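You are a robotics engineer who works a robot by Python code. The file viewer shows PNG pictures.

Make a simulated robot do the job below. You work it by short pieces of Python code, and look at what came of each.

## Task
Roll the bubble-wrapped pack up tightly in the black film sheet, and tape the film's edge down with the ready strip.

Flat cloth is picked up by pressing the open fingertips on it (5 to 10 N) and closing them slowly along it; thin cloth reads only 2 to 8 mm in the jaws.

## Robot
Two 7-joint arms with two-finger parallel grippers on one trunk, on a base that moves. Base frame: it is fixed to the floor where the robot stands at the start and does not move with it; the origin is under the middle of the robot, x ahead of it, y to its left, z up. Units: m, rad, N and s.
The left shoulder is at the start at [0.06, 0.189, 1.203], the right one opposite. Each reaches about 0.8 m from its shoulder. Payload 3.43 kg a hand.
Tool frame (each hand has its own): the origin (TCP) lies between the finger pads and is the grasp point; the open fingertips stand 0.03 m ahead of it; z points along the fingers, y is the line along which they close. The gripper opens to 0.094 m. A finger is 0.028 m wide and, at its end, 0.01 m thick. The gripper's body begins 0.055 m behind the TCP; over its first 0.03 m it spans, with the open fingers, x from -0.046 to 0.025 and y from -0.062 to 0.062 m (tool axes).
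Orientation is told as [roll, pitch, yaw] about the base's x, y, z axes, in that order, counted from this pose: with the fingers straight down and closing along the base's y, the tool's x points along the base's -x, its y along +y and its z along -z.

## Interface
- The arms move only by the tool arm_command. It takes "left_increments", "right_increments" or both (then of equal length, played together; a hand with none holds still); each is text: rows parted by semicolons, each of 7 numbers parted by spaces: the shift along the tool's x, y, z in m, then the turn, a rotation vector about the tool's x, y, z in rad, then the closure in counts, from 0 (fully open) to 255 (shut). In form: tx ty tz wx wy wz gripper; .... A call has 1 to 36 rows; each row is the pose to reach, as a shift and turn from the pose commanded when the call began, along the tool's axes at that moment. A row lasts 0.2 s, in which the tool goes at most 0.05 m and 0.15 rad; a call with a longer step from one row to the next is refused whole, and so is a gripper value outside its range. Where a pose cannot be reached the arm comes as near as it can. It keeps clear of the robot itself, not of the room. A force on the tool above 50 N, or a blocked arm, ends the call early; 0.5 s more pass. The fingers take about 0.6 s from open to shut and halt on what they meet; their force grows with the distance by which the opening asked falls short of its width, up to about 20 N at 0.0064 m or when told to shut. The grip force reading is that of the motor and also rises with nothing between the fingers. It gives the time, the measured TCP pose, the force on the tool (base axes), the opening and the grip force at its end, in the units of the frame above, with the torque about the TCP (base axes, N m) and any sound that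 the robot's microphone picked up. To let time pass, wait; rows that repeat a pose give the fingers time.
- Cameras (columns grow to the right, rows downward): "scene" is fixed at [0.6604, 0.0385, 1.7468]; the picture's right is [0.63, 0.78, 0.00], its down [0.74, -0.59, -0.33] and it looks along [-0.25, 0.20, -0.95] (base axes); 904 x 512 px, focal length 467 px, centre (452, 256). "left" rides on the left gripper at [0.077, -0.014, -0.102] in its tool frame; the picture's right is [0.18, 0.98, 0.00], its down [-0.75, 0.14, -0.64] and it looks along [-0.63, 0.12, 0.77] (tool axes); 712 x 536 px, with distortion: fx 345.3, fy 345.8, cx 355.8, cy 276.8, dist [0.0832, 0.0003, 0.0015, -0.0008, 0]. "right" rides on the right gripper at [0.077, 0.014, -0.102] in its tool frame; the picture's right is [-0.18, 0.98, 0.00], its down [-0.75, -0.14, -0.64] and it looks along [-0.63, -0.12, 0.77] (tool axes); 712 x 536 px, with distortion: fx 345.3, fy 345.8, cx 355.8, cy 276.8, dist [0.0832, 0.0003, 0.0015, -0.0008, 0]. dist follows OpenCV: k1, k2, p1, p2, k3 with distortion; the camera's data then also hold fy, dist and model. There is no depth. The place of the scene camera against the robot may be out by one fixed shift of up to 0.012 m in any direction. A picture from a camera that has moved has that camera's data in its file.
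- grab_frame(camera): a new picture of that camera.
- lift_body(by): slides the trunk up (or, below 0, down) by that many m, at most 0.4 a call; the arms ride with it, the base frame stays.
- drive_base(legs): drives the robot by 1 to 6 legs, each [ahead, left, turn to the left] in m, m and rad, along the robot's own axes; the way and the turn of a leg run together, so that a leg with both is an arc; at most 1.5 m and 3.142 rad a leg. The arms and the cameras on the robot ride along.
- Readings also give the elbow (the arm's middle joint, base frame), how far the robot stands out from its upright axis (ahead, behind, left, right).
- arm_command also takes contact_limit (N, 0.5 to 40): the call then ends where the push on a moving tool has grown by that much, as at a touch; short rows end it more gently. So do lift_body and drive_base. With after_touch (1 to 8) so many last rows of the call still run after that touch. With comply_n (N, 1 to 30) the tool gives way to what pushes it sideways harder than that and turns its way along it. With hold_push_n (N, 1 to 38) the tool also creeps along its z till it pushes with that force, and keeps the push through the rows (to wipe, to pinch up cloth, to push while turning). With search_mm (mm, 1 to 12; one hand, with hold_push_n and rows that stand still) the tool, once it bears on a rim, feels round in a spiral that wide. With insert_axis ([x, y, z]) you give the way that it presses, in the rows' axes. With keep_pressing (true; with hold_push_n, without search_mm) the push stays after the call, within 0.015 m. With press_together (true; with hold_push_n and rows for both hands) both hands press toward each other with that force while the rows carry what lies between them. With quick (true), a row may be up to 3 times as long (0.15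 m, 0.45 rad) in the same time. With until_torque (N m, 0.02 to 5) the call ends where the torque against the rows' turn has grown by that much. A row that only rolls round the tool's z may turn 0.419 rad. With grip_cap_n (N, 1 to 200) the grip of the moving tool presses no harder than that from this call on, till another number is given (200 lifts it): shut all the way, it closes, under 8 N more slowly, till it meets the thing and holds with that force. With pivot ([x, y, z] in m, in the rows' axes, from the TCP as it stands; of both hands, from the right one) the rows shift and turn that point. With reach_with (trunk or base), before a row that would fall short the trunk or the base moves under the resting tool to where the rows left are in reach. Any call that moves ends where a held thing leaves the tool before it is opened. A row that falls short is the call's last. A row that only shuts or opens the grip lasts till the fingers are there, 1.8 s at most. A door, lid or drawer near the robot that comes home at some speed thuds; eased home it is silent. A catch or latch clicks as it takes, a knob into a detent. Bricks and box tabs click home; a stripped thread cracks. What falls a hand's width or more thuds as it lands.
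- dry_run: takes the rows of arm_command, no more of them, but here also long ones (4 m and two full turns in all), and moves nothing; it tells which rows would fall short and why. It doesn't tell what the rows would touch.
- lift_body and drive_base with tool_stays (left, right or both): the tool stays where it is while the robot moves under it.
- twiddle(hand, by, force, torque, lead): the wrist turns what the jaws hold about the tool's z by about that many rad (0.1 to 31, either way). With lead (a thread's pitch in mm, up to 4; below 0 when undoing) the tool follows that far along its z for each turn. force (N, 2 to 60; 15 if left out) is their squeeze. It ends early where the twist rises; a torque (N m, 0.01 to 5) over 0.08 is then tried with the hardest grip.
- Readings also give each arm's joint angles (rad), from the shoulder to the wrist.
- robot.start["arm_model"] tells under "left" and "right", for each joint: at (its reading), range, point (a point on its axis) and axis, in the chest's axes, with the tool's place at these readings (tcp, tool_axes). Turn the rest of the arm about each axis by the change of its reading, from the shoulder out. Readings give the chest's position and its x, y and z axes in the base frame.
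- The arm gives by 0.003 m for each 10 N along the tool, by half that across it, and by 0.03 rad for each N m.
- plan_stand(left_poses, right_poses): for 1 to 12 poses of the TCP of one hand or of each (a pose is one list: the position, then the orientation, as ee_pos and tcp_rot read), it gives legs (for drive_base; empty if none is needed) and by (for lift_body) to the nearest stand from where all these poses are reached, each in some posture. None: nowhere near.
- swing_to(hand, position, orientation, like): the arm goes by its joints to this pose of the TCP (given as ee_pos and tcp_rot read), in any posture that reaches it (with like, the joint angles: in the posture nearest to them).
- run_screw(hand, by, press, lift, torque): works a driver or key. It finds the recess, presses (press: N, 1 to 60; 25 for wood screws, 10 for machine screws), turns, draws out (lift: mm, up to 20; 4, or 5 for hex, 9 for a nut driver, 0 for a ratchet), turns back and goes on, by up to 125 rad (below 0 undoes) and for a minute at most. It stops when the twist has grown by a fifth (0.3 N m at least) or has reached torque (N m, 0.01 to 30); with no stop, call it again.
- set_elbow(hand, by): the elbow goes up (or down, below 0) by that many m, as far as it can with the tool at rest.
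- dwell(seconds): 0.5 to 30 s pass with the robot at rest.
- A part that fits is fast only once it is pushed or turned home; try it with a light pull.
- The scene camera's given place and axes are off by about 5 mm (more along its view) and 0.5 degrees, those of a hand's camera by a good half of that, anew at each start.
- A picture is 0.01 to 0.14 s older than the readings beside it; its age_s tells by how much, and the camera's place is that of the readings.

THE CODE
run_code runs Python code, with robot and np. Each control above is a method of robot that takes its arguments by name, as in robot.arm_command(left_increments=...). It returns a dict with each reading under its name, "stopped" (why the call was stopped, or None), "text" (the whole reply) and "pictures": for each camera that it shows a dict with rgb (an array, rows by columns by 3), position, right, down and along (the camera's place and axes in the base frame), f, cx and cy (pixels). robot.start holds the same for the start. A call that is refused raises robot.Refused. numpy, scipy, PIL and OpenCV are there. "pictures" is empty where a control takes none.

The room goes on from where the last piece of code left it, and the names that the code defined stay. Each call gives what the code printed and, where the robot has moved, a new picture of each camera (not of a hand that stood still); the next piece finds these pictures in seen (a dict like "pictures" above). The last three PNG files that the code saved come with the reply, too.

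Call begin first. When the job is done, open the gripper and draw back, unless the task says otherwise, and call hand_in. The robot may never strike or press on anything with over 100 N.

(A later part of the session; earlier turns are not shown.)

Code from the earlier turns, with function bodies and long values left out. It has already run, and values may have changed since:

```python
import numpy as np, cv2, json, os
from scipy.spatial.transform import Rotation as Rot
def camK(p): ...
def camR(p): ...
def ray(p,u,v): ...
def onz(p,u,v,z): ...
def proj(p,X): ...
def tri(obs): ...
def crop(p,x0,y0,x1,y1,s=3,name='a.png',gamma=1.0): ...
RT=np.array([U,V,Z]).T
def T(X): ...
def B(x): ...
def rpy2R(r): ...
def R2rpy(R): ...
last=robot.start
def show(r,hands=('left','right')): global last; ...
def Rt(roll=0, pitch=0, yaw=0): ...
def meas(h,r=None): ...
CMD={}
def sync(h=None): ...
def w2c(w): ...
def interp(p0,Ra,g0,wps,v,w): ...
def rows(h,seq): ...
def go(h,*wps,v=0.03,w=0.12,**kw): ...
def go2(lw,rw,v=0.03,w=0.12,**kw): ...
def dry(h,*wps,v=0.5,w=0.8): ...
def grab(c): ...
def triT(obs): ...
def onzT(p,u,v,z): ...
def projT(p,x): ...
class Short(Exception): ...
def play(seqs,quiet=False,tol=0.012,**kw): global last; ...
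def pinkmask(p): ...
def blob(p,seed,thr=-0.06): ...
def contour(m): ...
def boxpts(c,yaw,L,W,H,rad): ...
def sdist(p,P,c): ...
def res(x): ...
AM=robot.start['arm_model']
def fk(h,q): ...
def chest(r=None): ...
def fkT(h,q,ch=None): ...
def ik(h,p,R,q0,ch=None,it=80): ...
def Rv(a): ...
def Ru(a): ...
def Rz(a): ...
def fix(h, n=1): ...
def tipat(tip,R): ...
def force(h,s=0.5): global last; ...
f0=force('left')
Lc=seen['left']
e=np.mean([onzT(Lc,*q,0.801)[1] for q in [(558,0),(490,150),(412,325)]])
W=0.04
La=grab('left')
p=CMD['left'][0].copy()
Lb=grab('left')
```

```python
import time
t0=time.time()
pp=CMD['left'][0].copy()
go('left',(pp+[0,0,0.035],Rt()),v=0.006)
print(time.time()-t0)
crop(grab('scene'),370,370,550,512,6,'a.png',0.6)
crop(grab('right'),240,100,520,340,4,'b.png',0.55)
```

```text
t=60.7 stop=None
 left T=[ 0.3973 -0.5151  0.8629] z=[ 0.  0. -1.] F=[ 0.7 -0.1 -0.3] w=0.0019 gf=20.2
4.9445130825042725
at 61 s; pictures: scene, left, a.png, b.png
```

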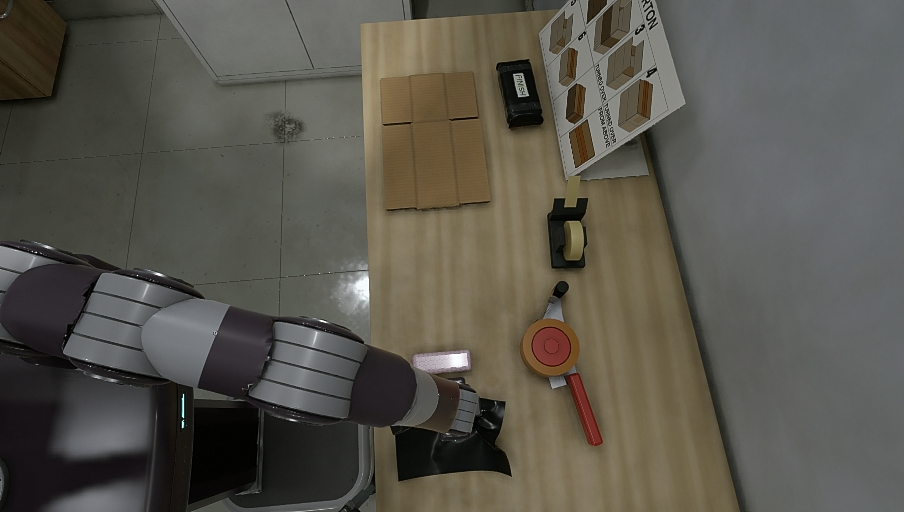

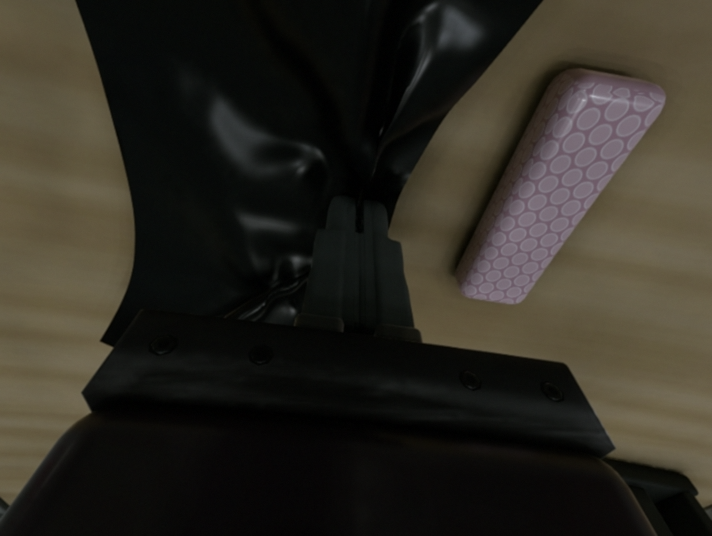

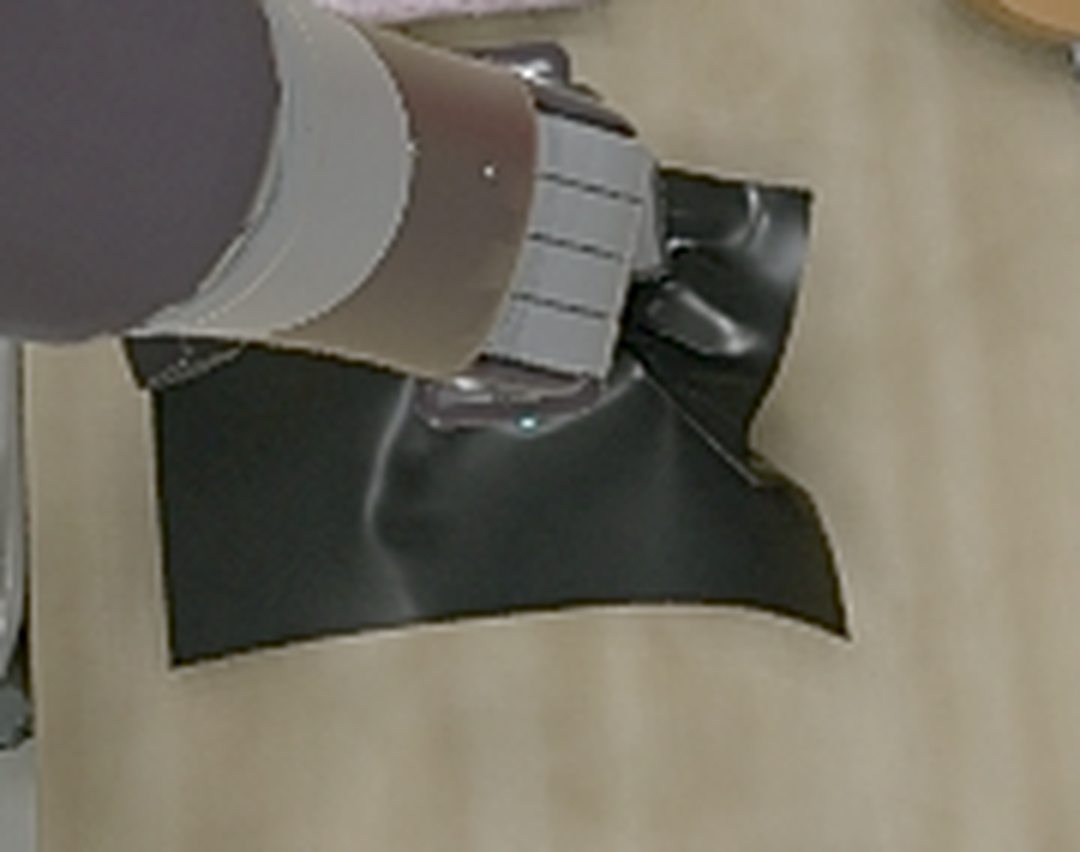

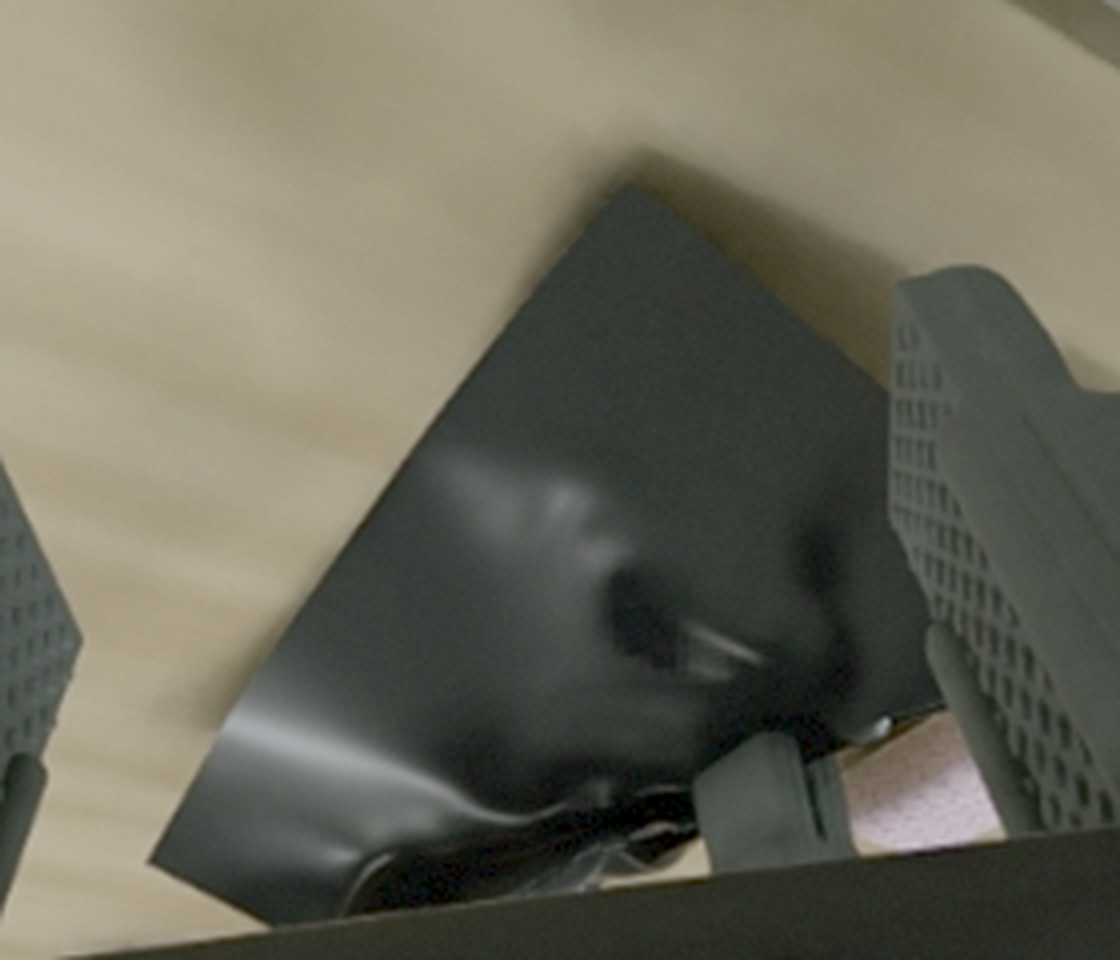

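```python
go('left',(pp+[0,0,0.003],Rt()),v=0.006,quiet=True)
go('left',(None,None,w2c(0.04),8),quiet=True)
go('left',(pp+[0,0,0.06],Rt()),v=0.01,quiet=True)
go('left',([0.30,-0.40,0.93],Rt(0,0,-20),0))
crop(grab('scene'),370,340,550,512,6,'a.png',0.6)
crop(grab('right'),240,100,520,340,4,'b.png',0.55)
```

```text
t=83.4 stop=None
 left T=[ 0.3004 -0.4008  0.9287] z=[ 0. -0. -1.] F=[ 0.4  0.5 -0.3] w=0.0937 gf=0.0
at 83 s; pictures: scene, left, a.png, b.png
```

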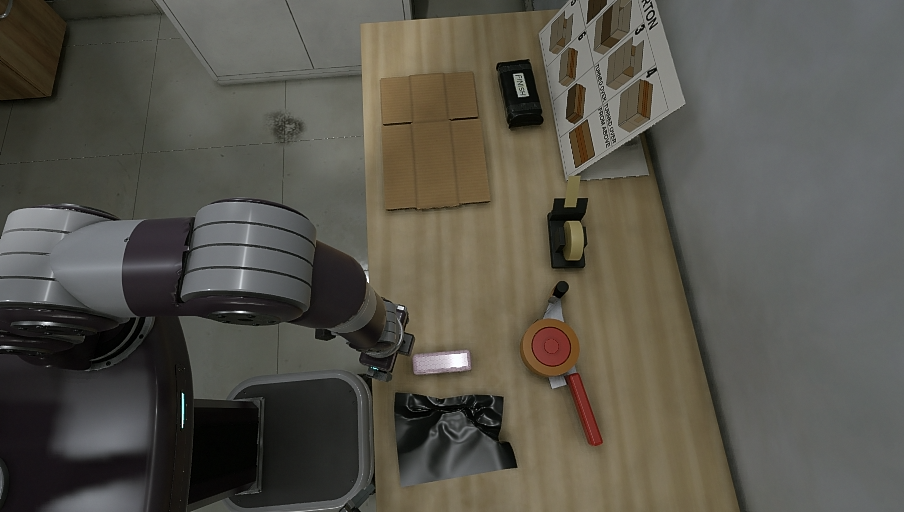

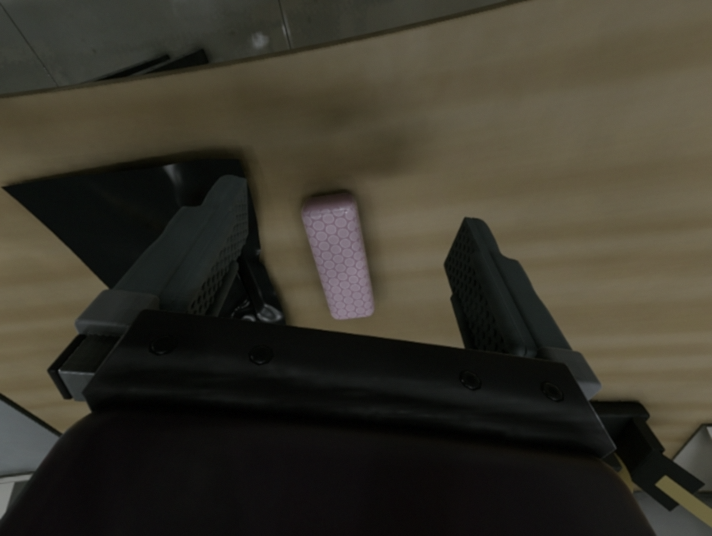

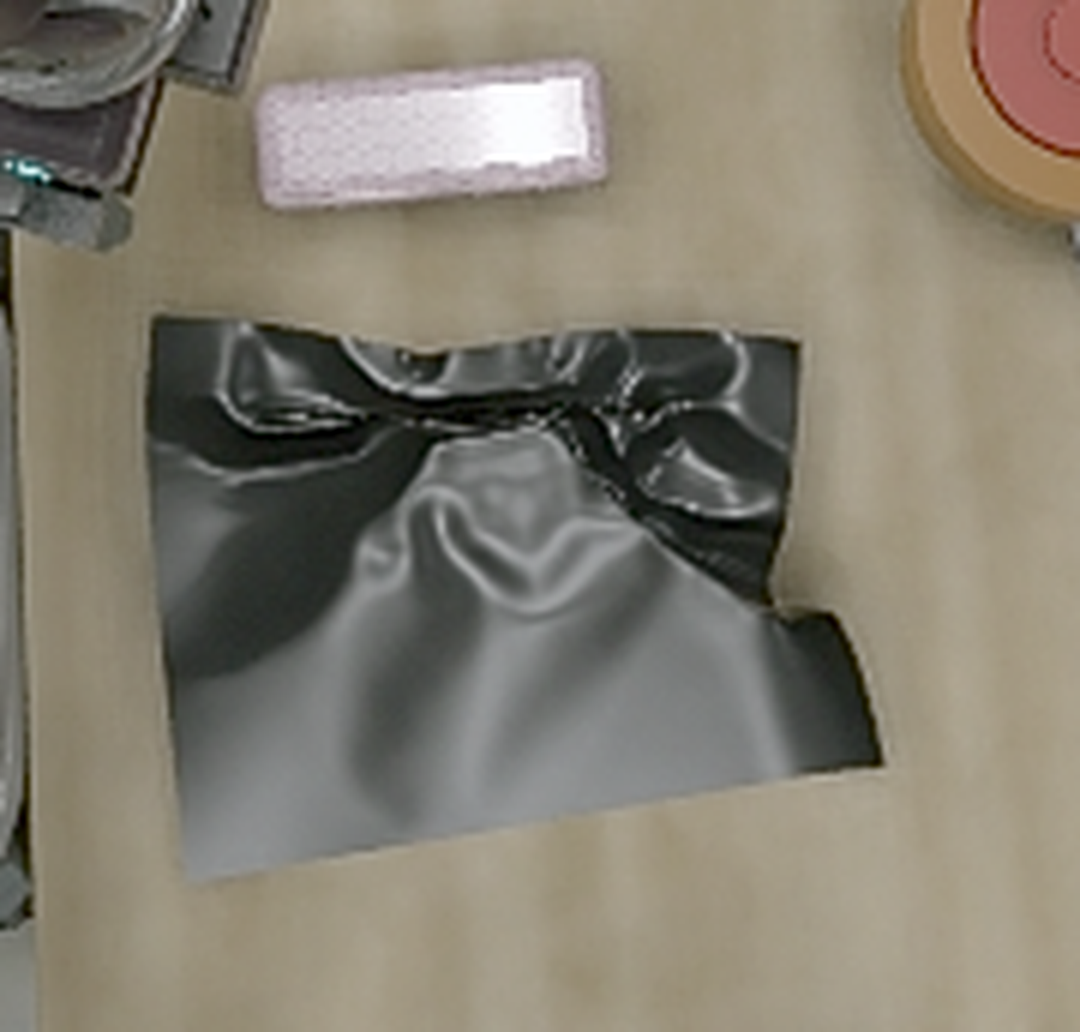

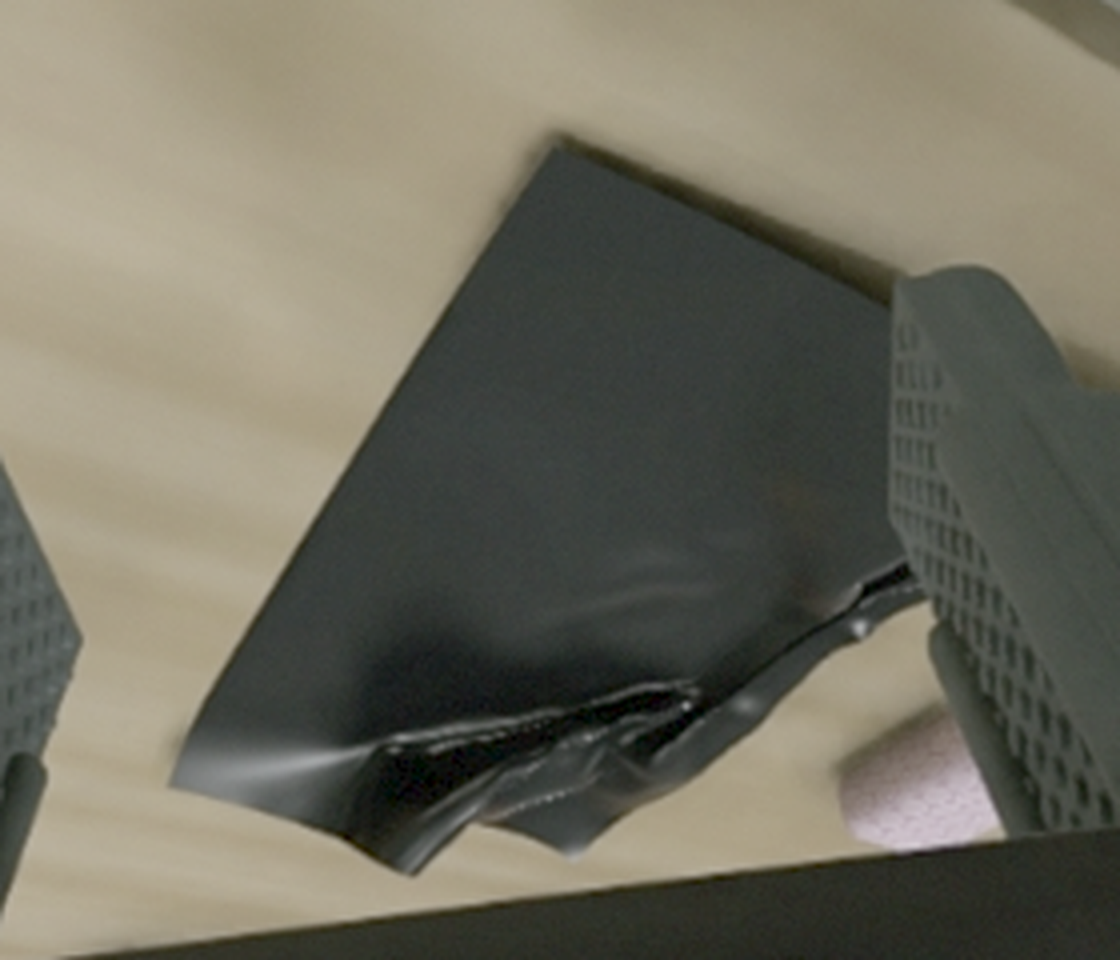

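```python
S=grab('scene')
for q in [(395.3,392.7),(442,398),(503.5,396.5),(440,408),(450,409),(465,408),(410,410),(499,441),(517,467.5),(401,487)]: print(q,onzT(S,*q,0.808))
go('left',([0.36,-0.51,0.93],Rt(0,0,0),w2c(0.094)),([0.39,-0.51,0.89],Rt(0,0,0),w2c(0.094)))
La=grab('left'); crop(La,60,0,620,340,2,'a.png',0.5)
```

```text
(395.3, 392.7) [ 0.2966 -0.4724  0.808 ]
(442, 398) [ 0.3857 -0.4898  0.808 ]
(503.5, 396.5) [ 0.5041 -0.497   0.808 ]
(440, 408) [ 0.3805 -0.5077  0.808 ]
(450, 409) [ 0.3994 -0.5111  0.808 ]
(465, 408) [ 0.4282 -0.5117  0.808 ]
(410, 410) [ 0.3231 -0.5065  0.808 ]
(499, 441) [ 0.4861 -0.5756  0.808 ]
(517, 467.5) [ 0.5139 -0.6235  0.808 ]
(401, 487) [ 0.2996 -0.638   0.808 ]
t=85.3 stop=None
 left T=[ 0.389  -0.5112  0.8876] z=[-0.  0. -1.] F=[-0.1 -0.2  0.8] w=0.0937 gf=0.1
at 85 s; pictures: scene, left, a.png
```

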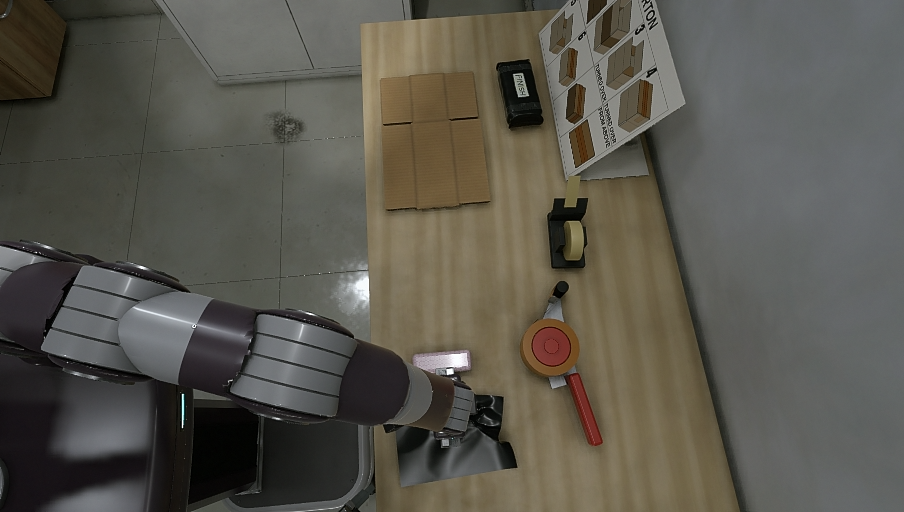

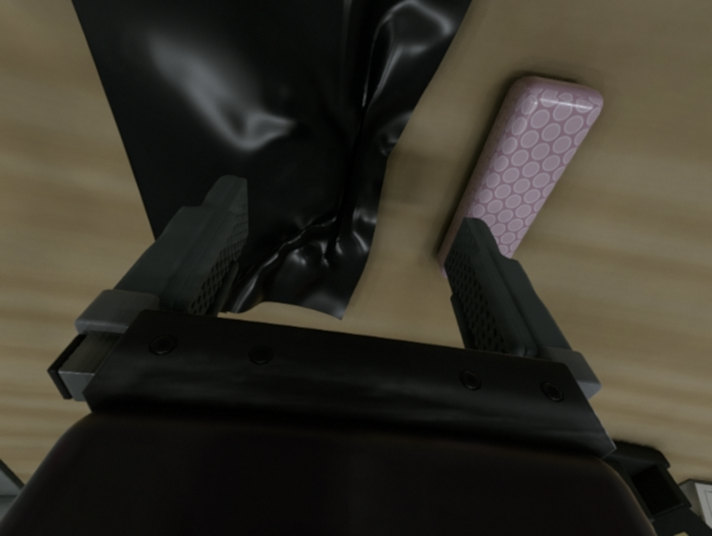

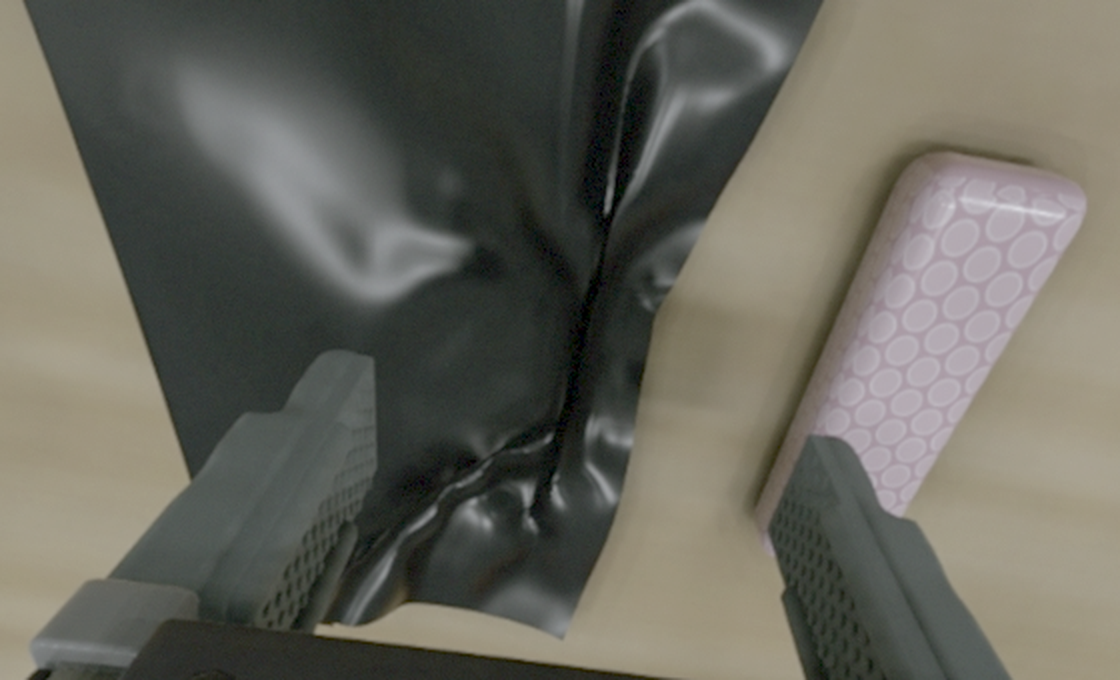

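```python
for q in [(362,130),(352,165),(345,200)]: print('ridge',onzT(La,*q,0.812),onzT(La,*q,0.822))
for q in [(387,158),(379,195),(414,110)]: print('edge',onzT(La,*q,0.803),onzT(La,*q,0.812))
rv=onzT(La,352,165,0.818)[1]
go('left',([0.40,rv,0.862],Rt(),w2c(0.013)),(None,None,None,3),quiet=True); fix('left')
Lb=grab('left'); crop(Lb,200,60,520,300,3,'a.png',0.5); print(meas('left')[0])
```

```text
ridge [ 0.3653 -0.5122  0.812 ] [ 0.3623 -0.513   0.822 ]
ridge [ 0.3831 -0.514   0.812 ] [ 0.3791 -0.5147  0.822 ]
ridge [ 0.4034 -0.5144  0.812 ] [ 0.3983 -0.5151  0.822 ]
edge [ 0.3796 -0.4955  0.803 ] [ 0.3763 -0.4969  0.812 ]
edge [ 0.4013 -0.4949  0.803 ] [ 0.397  -0.4964  0.812 ]
edge [ 0.3544 -0.4881  0.803 ] [ 0.3524 -0.4899  0.812 ]
[ 0.4004 -0.5147  0.8628]
at 87 s; pictures: scene, left, a.png
```

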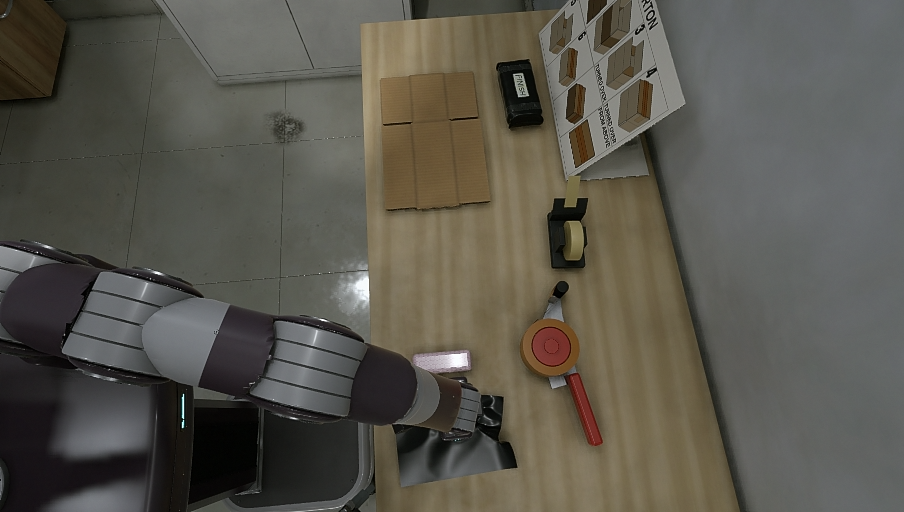

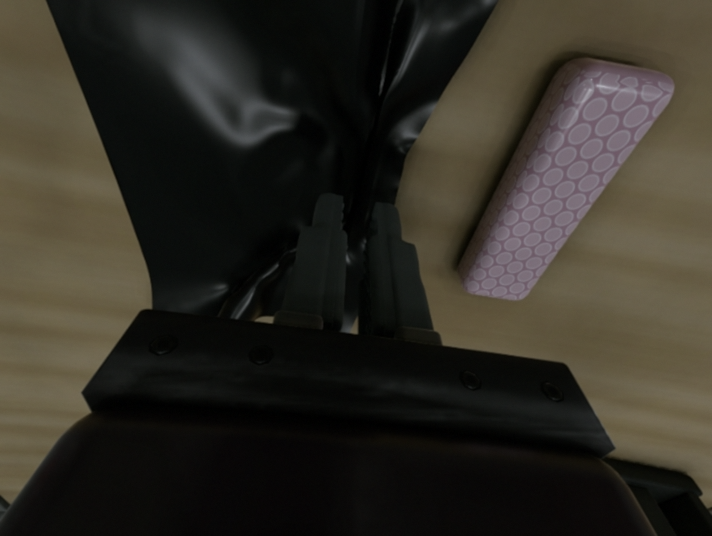

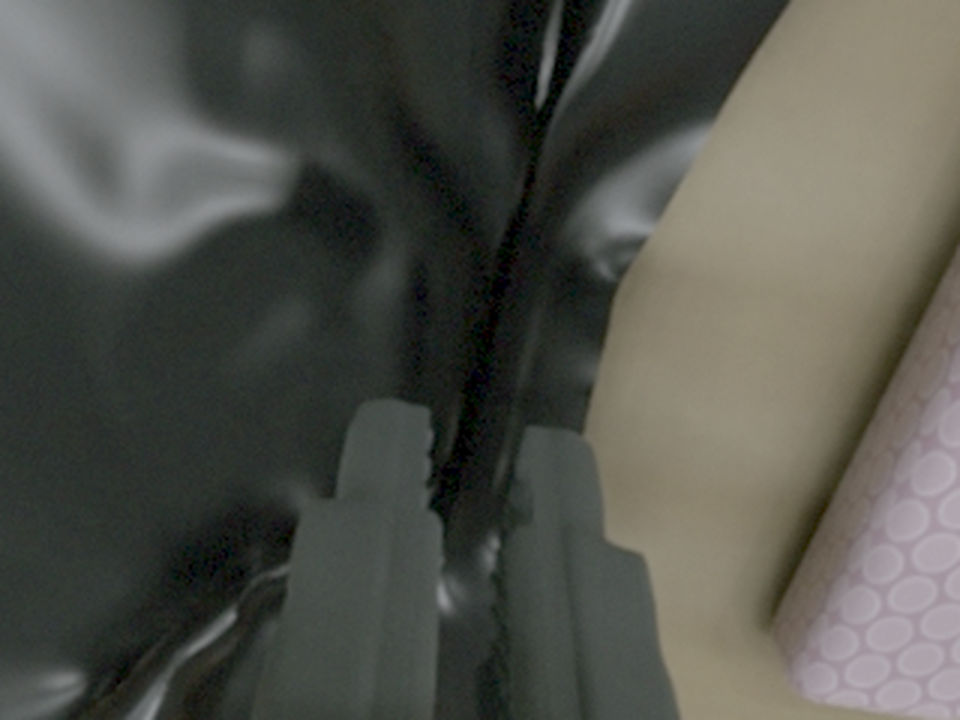

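```python
r=go('left',([0.40,rv,0.838],Rt()),v=0.006,quiet=True)
r=go('left',([0.40,rv,0.826],Rt()),v=0.002,contact_limit=2.5)
p=CMD['left'][0].copy()
r=go('left',(p,Rt(),w2c(0.013),4),(p,Rt(),w2c(0.052),10),hold_push_n=5)
Lb=grab('left'); crop(Lb,60,0,620,340,2,'a.png',0.5)
crop(grab('scene'),370,340,550,512,6,'b.png',0.6)
```

```text
>> stopped in row 6 (left hand): the force on the tool changed by as much as was asked; the commanded pose now lies on the row's line, as far along as the tool got
t=90.2 stop=stopped in row 6 (left hand): the force on the tool changed by as much as was asked; the commanded pose now lies on the row's line, as far along as the tool got
 left T=[ 0.4024 -0.5132  0.8303] z=[-0.   -0.01 -1.  ] F=[-0.5  0.2  0.1] w=0.0128 gf=0.1
t=93.3 stop=None
 left T=[ 0.4022 -0.514   0.8304] z=[ 0.  0. -1.] F=[ 0.7 -0.3  3.8] w=0.0519 gf=0.0
at 94 s; pictures: scene, left, a.png, b.png
```

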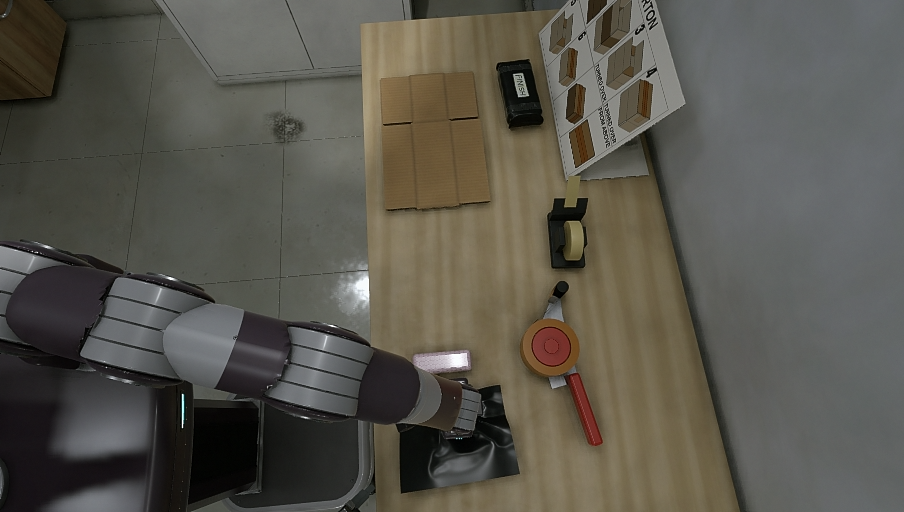

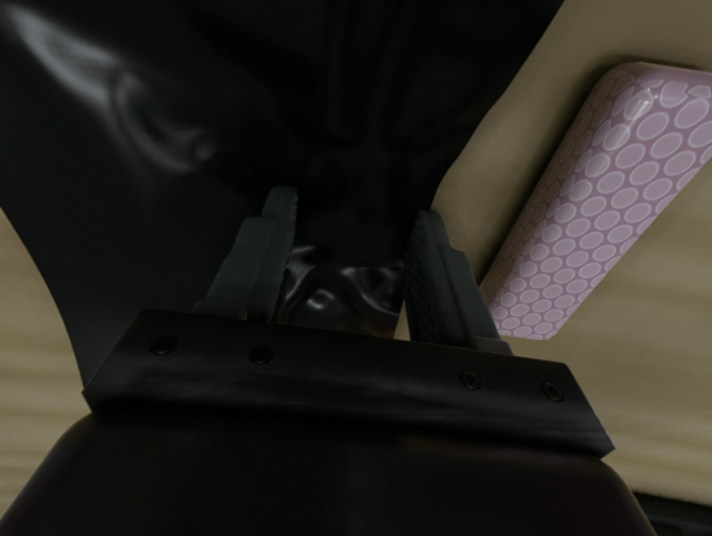

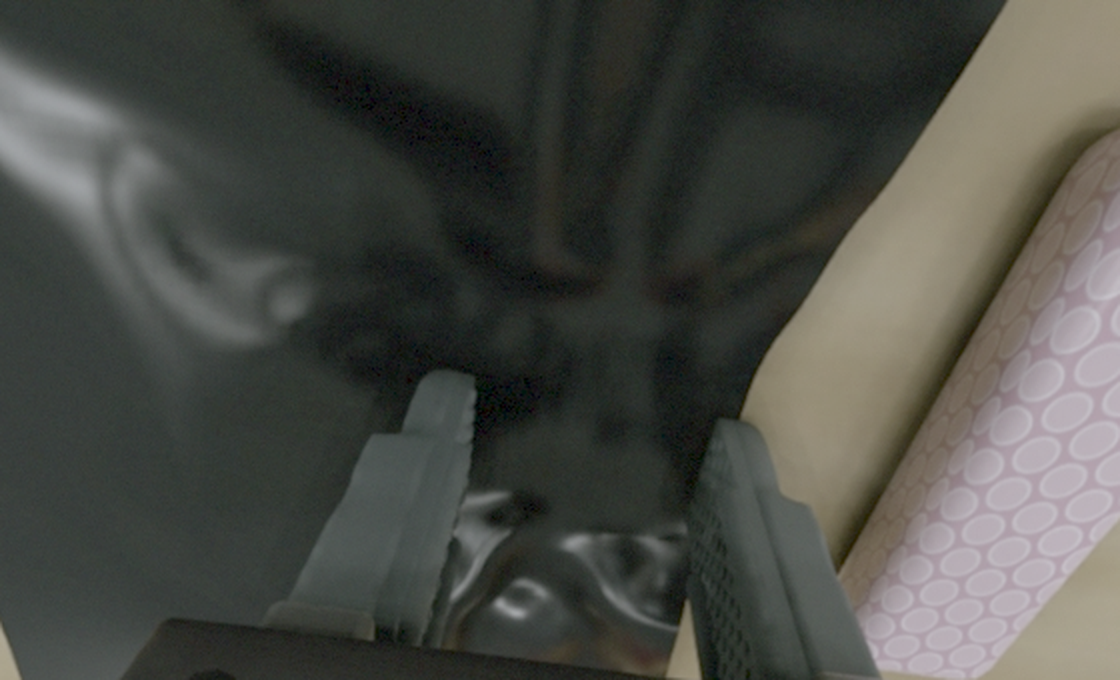

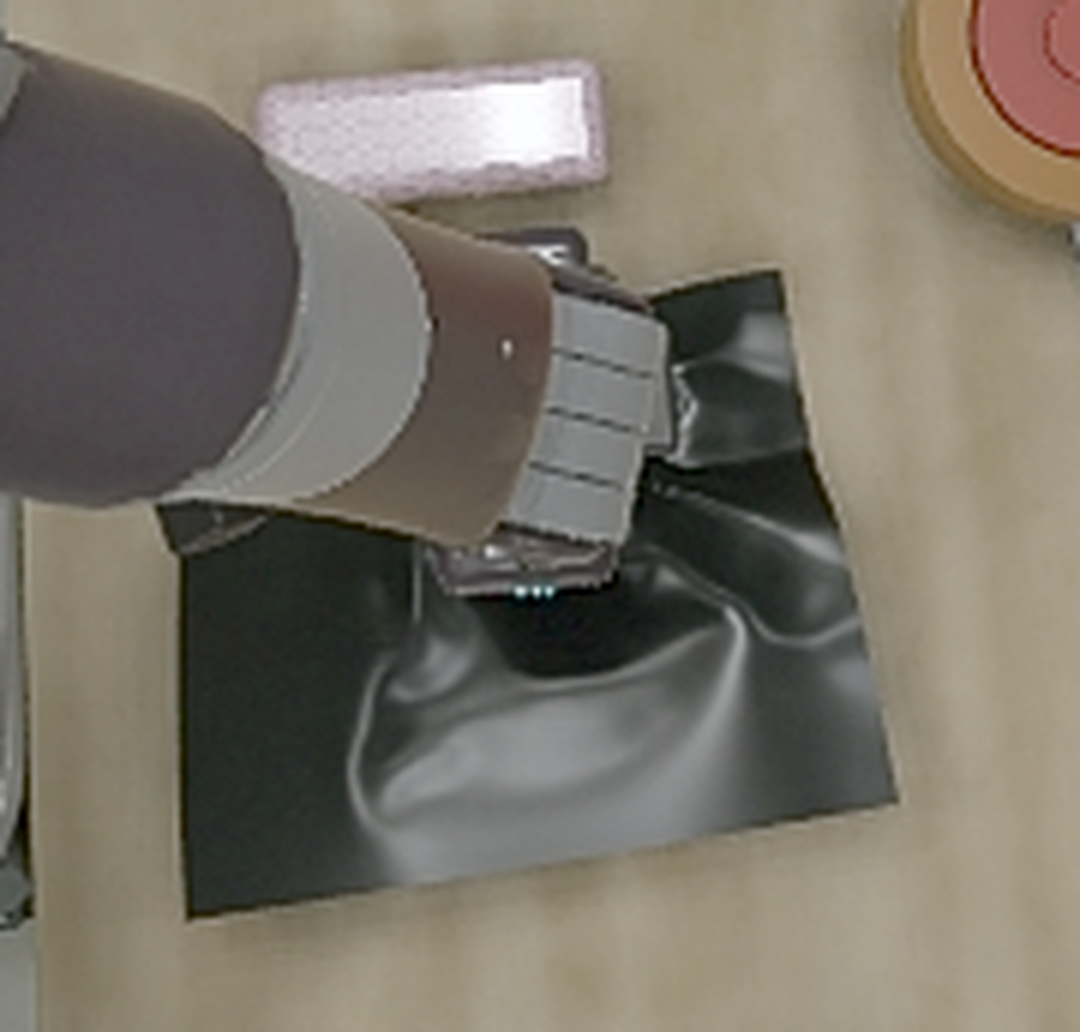

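```python
go('left',(CMD['left'][0]+[0,0,0.04],Rt()),v=0.008,quiet=True)
go('left',([0.28,-0.42,0.93],Rt(0,0,-30),0))
crop(grab('scene'),370,340,550,512,6,'a.png',0.6)
crop(grab('right'),240,100,520,340,4,'b.png',0.55)
```

```text
t=96.8 stop=None
 left T=[ 0.2807 -0.4205  0.9271] z=[ 0.01 -0.   -1.  ] F=[ 0.6  0.6 -0.6] w=0.0936 gf=0.1
at 97 s; pictures: scene, left, a.png, b.png
```

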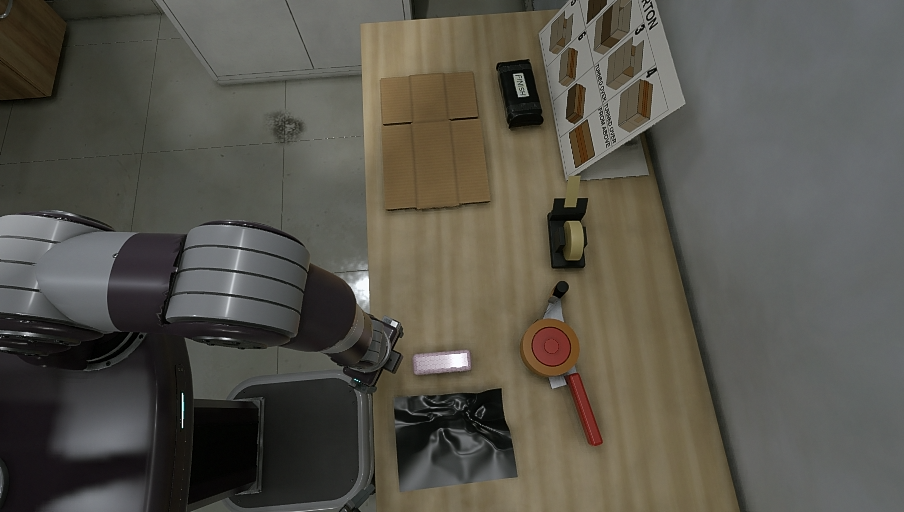

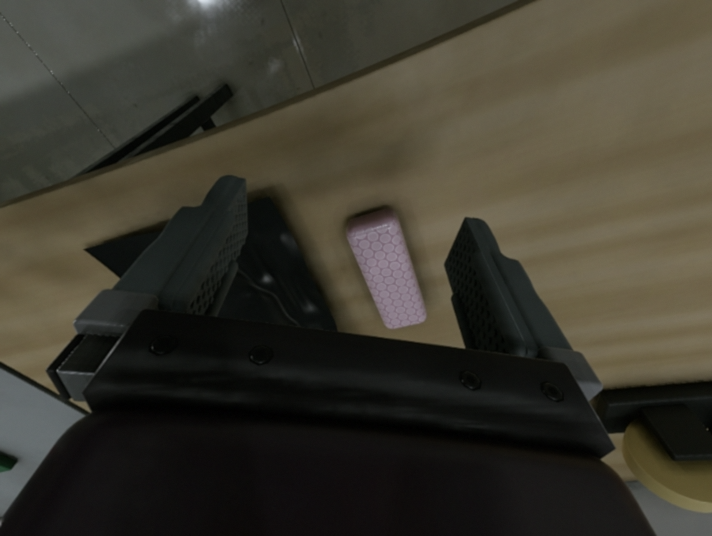

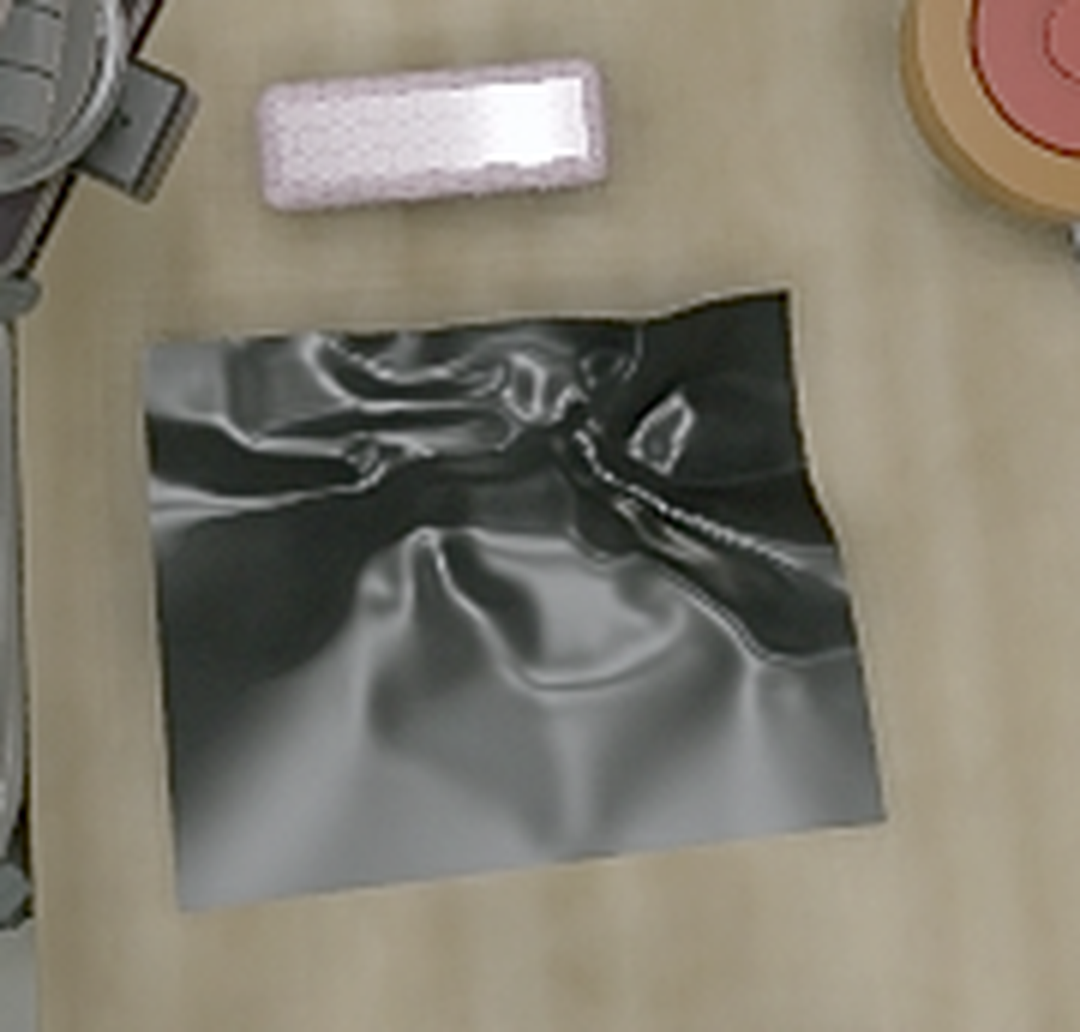

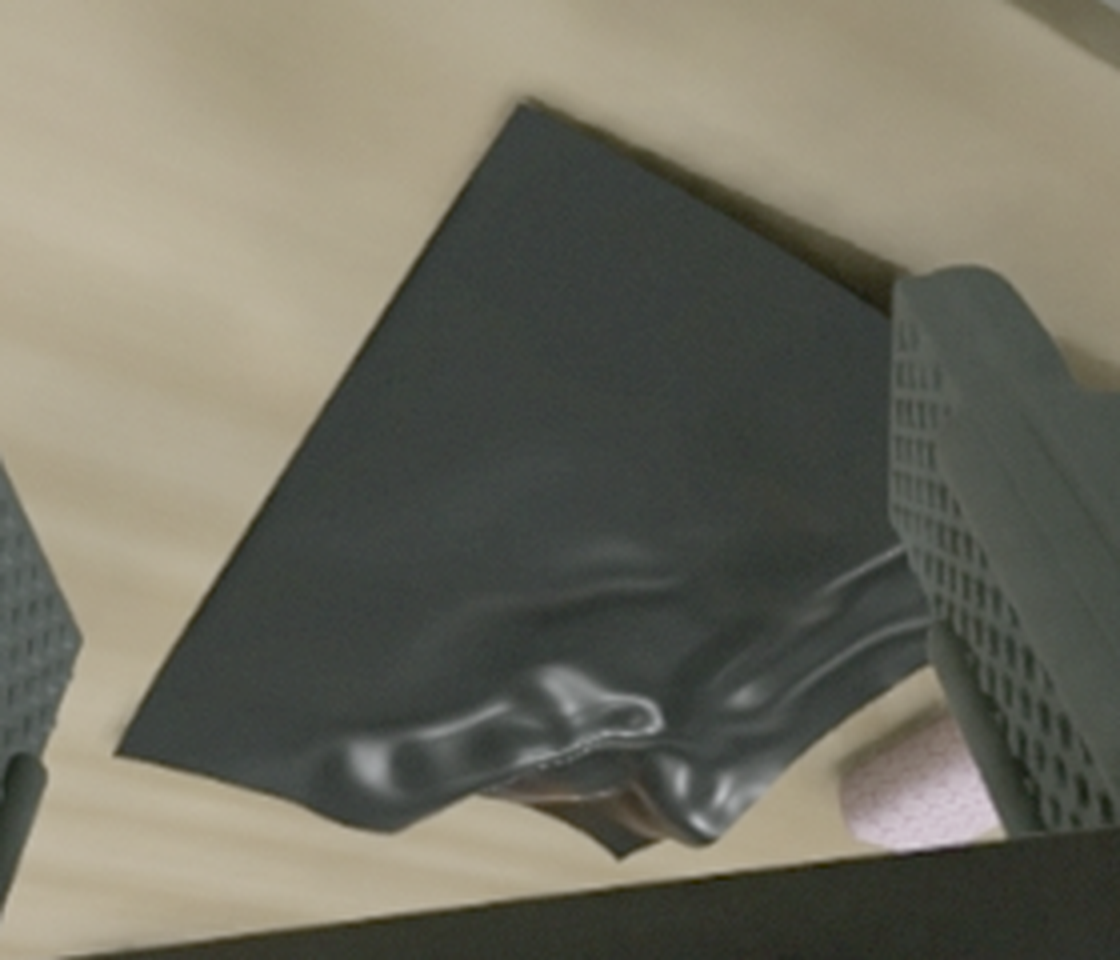

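```python
SG={'left':1,'right':-1}
def RH(h,a,lean=20): return Rv(a)@Ru(-SG[h]*lean)@Rt(0,0,-SG[h]*90)
def ik2(h,p,R,q0,ch):
    q,e=ik(h,p,R,q0,ch,it=40); return q,e
for lean in (20,10):
  for uc in (-0.35,-0.28,-0.2,-0.12):
    for zc in (1.0,1.1,1.2,1.3):
        ch=(np.array([uc,-0.566,zc]),np.eye(3))
        q=np.array([-0.2,0.7,0.4,1.4,0.3,0.7,1.5]); es=[];qs=[]
        for a in list(range(0,-91,-10))+list(range(-80,1,10)):
            R=RH('left',a,lean); tip=np.array([0.255,-0.538,0.808]); q,e=ik2('left',tip-0.03*R[:,2],R,q,ch); es.append(e); qs.append(q)
        qs=np.array(qs)
        print(lean,uc,zc,'maxerr %.3f'%max(es),'maxstep %.2f'%np.abs(np.diff(qs,axis=0)).max(),qs[9].round(2),qs[-1].round(2))
```

```text
20 -0.35 1.0 maxerr 0.104 maxstep 1.55 [-0.24  0.44  1.62  0.65 -0.12 -1.14 -1.52] [-0.15  1.21 -0.28  1.12 -2.75 -1.07  1.53]
20 -0.35 1.1 maxerr 0.116 maxstep 1.55 [-0.24  0.99  1.62  0.06 -0.12 -1.11 -1.52] [-0.15  1.39 -0.24  1.06 -2.7  -0.93  1.45]
20 -0.35 1.2 maxerr 0.105 maxstep 1.61 [-0.24  1.57  1.11  0.06 -0.12 -1.17 -1.52] [-0.15  1.69 -0.27  0.82 -2.69 -0.89  1.43]
20 -0.35 1.3 maxerr 0.118 maxstep 1.65 [-0.24  2.54 -0.22  0.34 -0.12 -1.1  -1.52] [-0.15  2.19 -0.3   0.15 -2.77 -1.07  1.56]
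20 -0.28 1.0 maxerr 0.094 maxstep 1.56 [-0.3   0.29  1.63  1.04 -0.05 -1.38 -1.56] [-0.17  0.96 -0.24  1.59 -2.66 -0.82  1.41]
20 -0.28 1.1 maxerr 0.116 maxstep 1.55 [-0.3   0.8   1.59  0.62 -0.05 -1.44 -1.56] [-0.17  1.14 -0.16  1.53 -2.56 -0.66  1.27]
20 -0.28 1.2 maxerr 0.121 maxstep 1.55 [-0.3   1.42  1.42  0.06 -0.05 -1.33 -1.56] [-0.17  1.38 -0.11  1.35 -2.47 -0.57  1.16]
20 -0.28 1.3 maxerr 0.137 maxstep 1.56 [-0.3   2.12  0.67  0.06 -0.05 -1.28 -1.56] [-0.17  1.74 -0.19  1.06 -2.47 -0.58  1.16]
20 -0.2 1.0 maxerr 0.090 maxstep 1.54 [-0.43  0.21  1.63  1.37  0.08 -1.64 -1.56] [-0.2   0.77 -0.22  1.99 -2.53 -0.62  1.26]
20 -0.2 1.1 maxerr 0.109 maxstep 1.55 [-0.43  0.74  1.63  0.91  0.08 -1.7  -1.56] [-0.2   0.96 -0.09  1.9  -2.27 -0.45  0.96]
20 -0.2 1.2 maxerr 0.126 maxstep 1.54 [-0.43  1.31  1.48  0.41  0.08 -1.63 -1.57] [-0.2   1.16  0.09  1.66 -2.01 -0.38  0.68]
20 -0.2 1.3 maxerr 0.125 maxstep 1.54 [-0.43  1.99  1.    0.06  0.08 -1.48 -1.58] [-0.2   1.44  0.14  1.36 -1.93 -0.37  0.59]
20 -0.12 1.0 maxerr 0.087 maxstep 1.60 [-0.7   0.25  1.61  1.61  0.36 -1.89 -1.45] [-0.25  0.62 -0.21  2.32 -2.31 -0.47  1.06]
20 -0.12 1.1 maxerr 0.098 maxstep 1.63 [-0.7   0.78  1.63  1.11  0.37 -1.92 -1.44] [-0.25  0.78  0.07  2.14 -1.72 -0.34  0.42]
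20 -0.12 1.2 maxerr 0.123 maxstep 1.65 [-0.7   1.32  1.52  0.58  0.36 -1.84 -1.47] [-0.25  0.87  0.52  1.72 -1.41 -0.34  0.09]
20 -0.12 1.3 maxerr 0.125 maxstep 1.63 [-0.7   1.97  1.17  0.08  0.35 -1.65 -1.54] [-0.25  1.11  0.71  1.3  -1.37 -0.35  0.05]
10 -0.35 1.0 maxerr 0.018 maxstep 0.42 [-0.36  0.84  0.73  1.48  0.19 -1.48 -1.59] [-0.22  1.15 -0.31  1.27  0.21  0.93 -1.46]
10 -0.35 1.1 maxerr 0.002 maxstep 0.88 [-0.36  0.97  1.53  0.23  0.2  -1.17 -1.65] [-0.22  1.37 -0.22  1.02  0.21  0.93 -1.48]
10 -0.35 1.2 maxerr 0.000 maxstep 0.81 [-0.36  1.57  1.1   0.06  0.2  -1.18 -1.65] [-0.22  1.6  -0.06  0.65  0.21  0.93 -1.48]
10 -0.35 1.3 maxerr 0.182 maxstep 1.41 [-0.39  2.62 -0.1   0.06 -2.83  0.93  1.39] [-0.27  2.68 -0.42  0.06 -2.83 -0.21  1.61]
10 -0.28 1.0 maxerr 0.000 maxstep 0.29 [-0.45  0.55  1.17  1.41  0.28 -1.56 -1.57] [-0.25  0.68  0.36  1.18  0.22  0.89 -1.46]
10 -0.28 1.1 maxerr 0.000 maxstep 0.52 [-0.45  0.81  1.59  0.58  0.28 -1.42 -1.61] [-0.25  0.7   0.9   0.66  0.23  0.86 -1.47]
10 -0.28 1.2 maxerr 0.000 maxstep 0.56 [-0.45  1.42  1.37  0.12  0.29 -1.35 -1.63] [-0.25  1.01  1.04  0.2   0.22  0.86 -1.47]
10 -0.28 1.3 maxerr 0.000 maxstep 1.88 [-0.45  2.13  0.64  0.07  0.29 -1.28 -1.66] [-0.25  1.77 -0.28  1.09 -2.81 -0.55  1.54]
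10 -0.2 1.0 maxerr 0.000 maxstep 0.30 [-0.63  0.42  1.34  1.54  0.46 -1.72 -1.5 ] [-0.29  0.42  0.47  1.53  0.26  0.69 -1.48]
10 -0.2 1.1 maxerr 0.000 maxstep 0.45 [-0.63  0.74  1.62  0.87  0.45 -1.65 -1.53] [-0.29  0.39  1.05  1.05  0.29  0.62 -1.51]
10 -0.2 1.2 maxerr 0.000 maxstep 1.43 [-0.63  1.32  1.46  0.39  0.45 -1.6  -1.56] [-0.29  1.3  -0.24  1.81 -2.49 -0.28  1.23]
10 -0.2 1.3 maxerr 0.026 maxstep 1.42 [-0.63  2.    0.97  0.06  0.46 -1.47 -1.62] [-0.29  1.6  -0.24  1.56 -2.36 -0.24  1.1 ]
10 -0.12 1.0 maxerr 0.000 maxstep 0.34 [-0.95  0.51  1.29  1.76  0.82 -1.86 -1.27] [-0.36  0.1   0.72  1.71  0.31  0.57 -1.47]
10 -0.12 1.1 maxerr 0.000 maxstep 1.53 [-0.95  0.76  1.63  1.05  0.8  -1.78 -1.36] [-0.36  0.92 -0.23  2.27 -2.23 -0.21  1.04]
10 -0.12 1.2 maxerr 0.000 maxstep 0.90 [-0.95  1.32  1.49  0.56  0.79 -1.73 -1.41] [-0.36  1.08  0.07  1.97 -1.31 -0.17  0.11]
10 -0.12 1.3 maxerr 0.025 maxstep 1.69 [-0.95  1.96  1.1   0.14  0.78 -1.61 -1.53] [-0.36  1.24  0.37  1.54 -1.15 -0.18 -0.06]
at 97 s; pictures: none, as the robot has not moved
```

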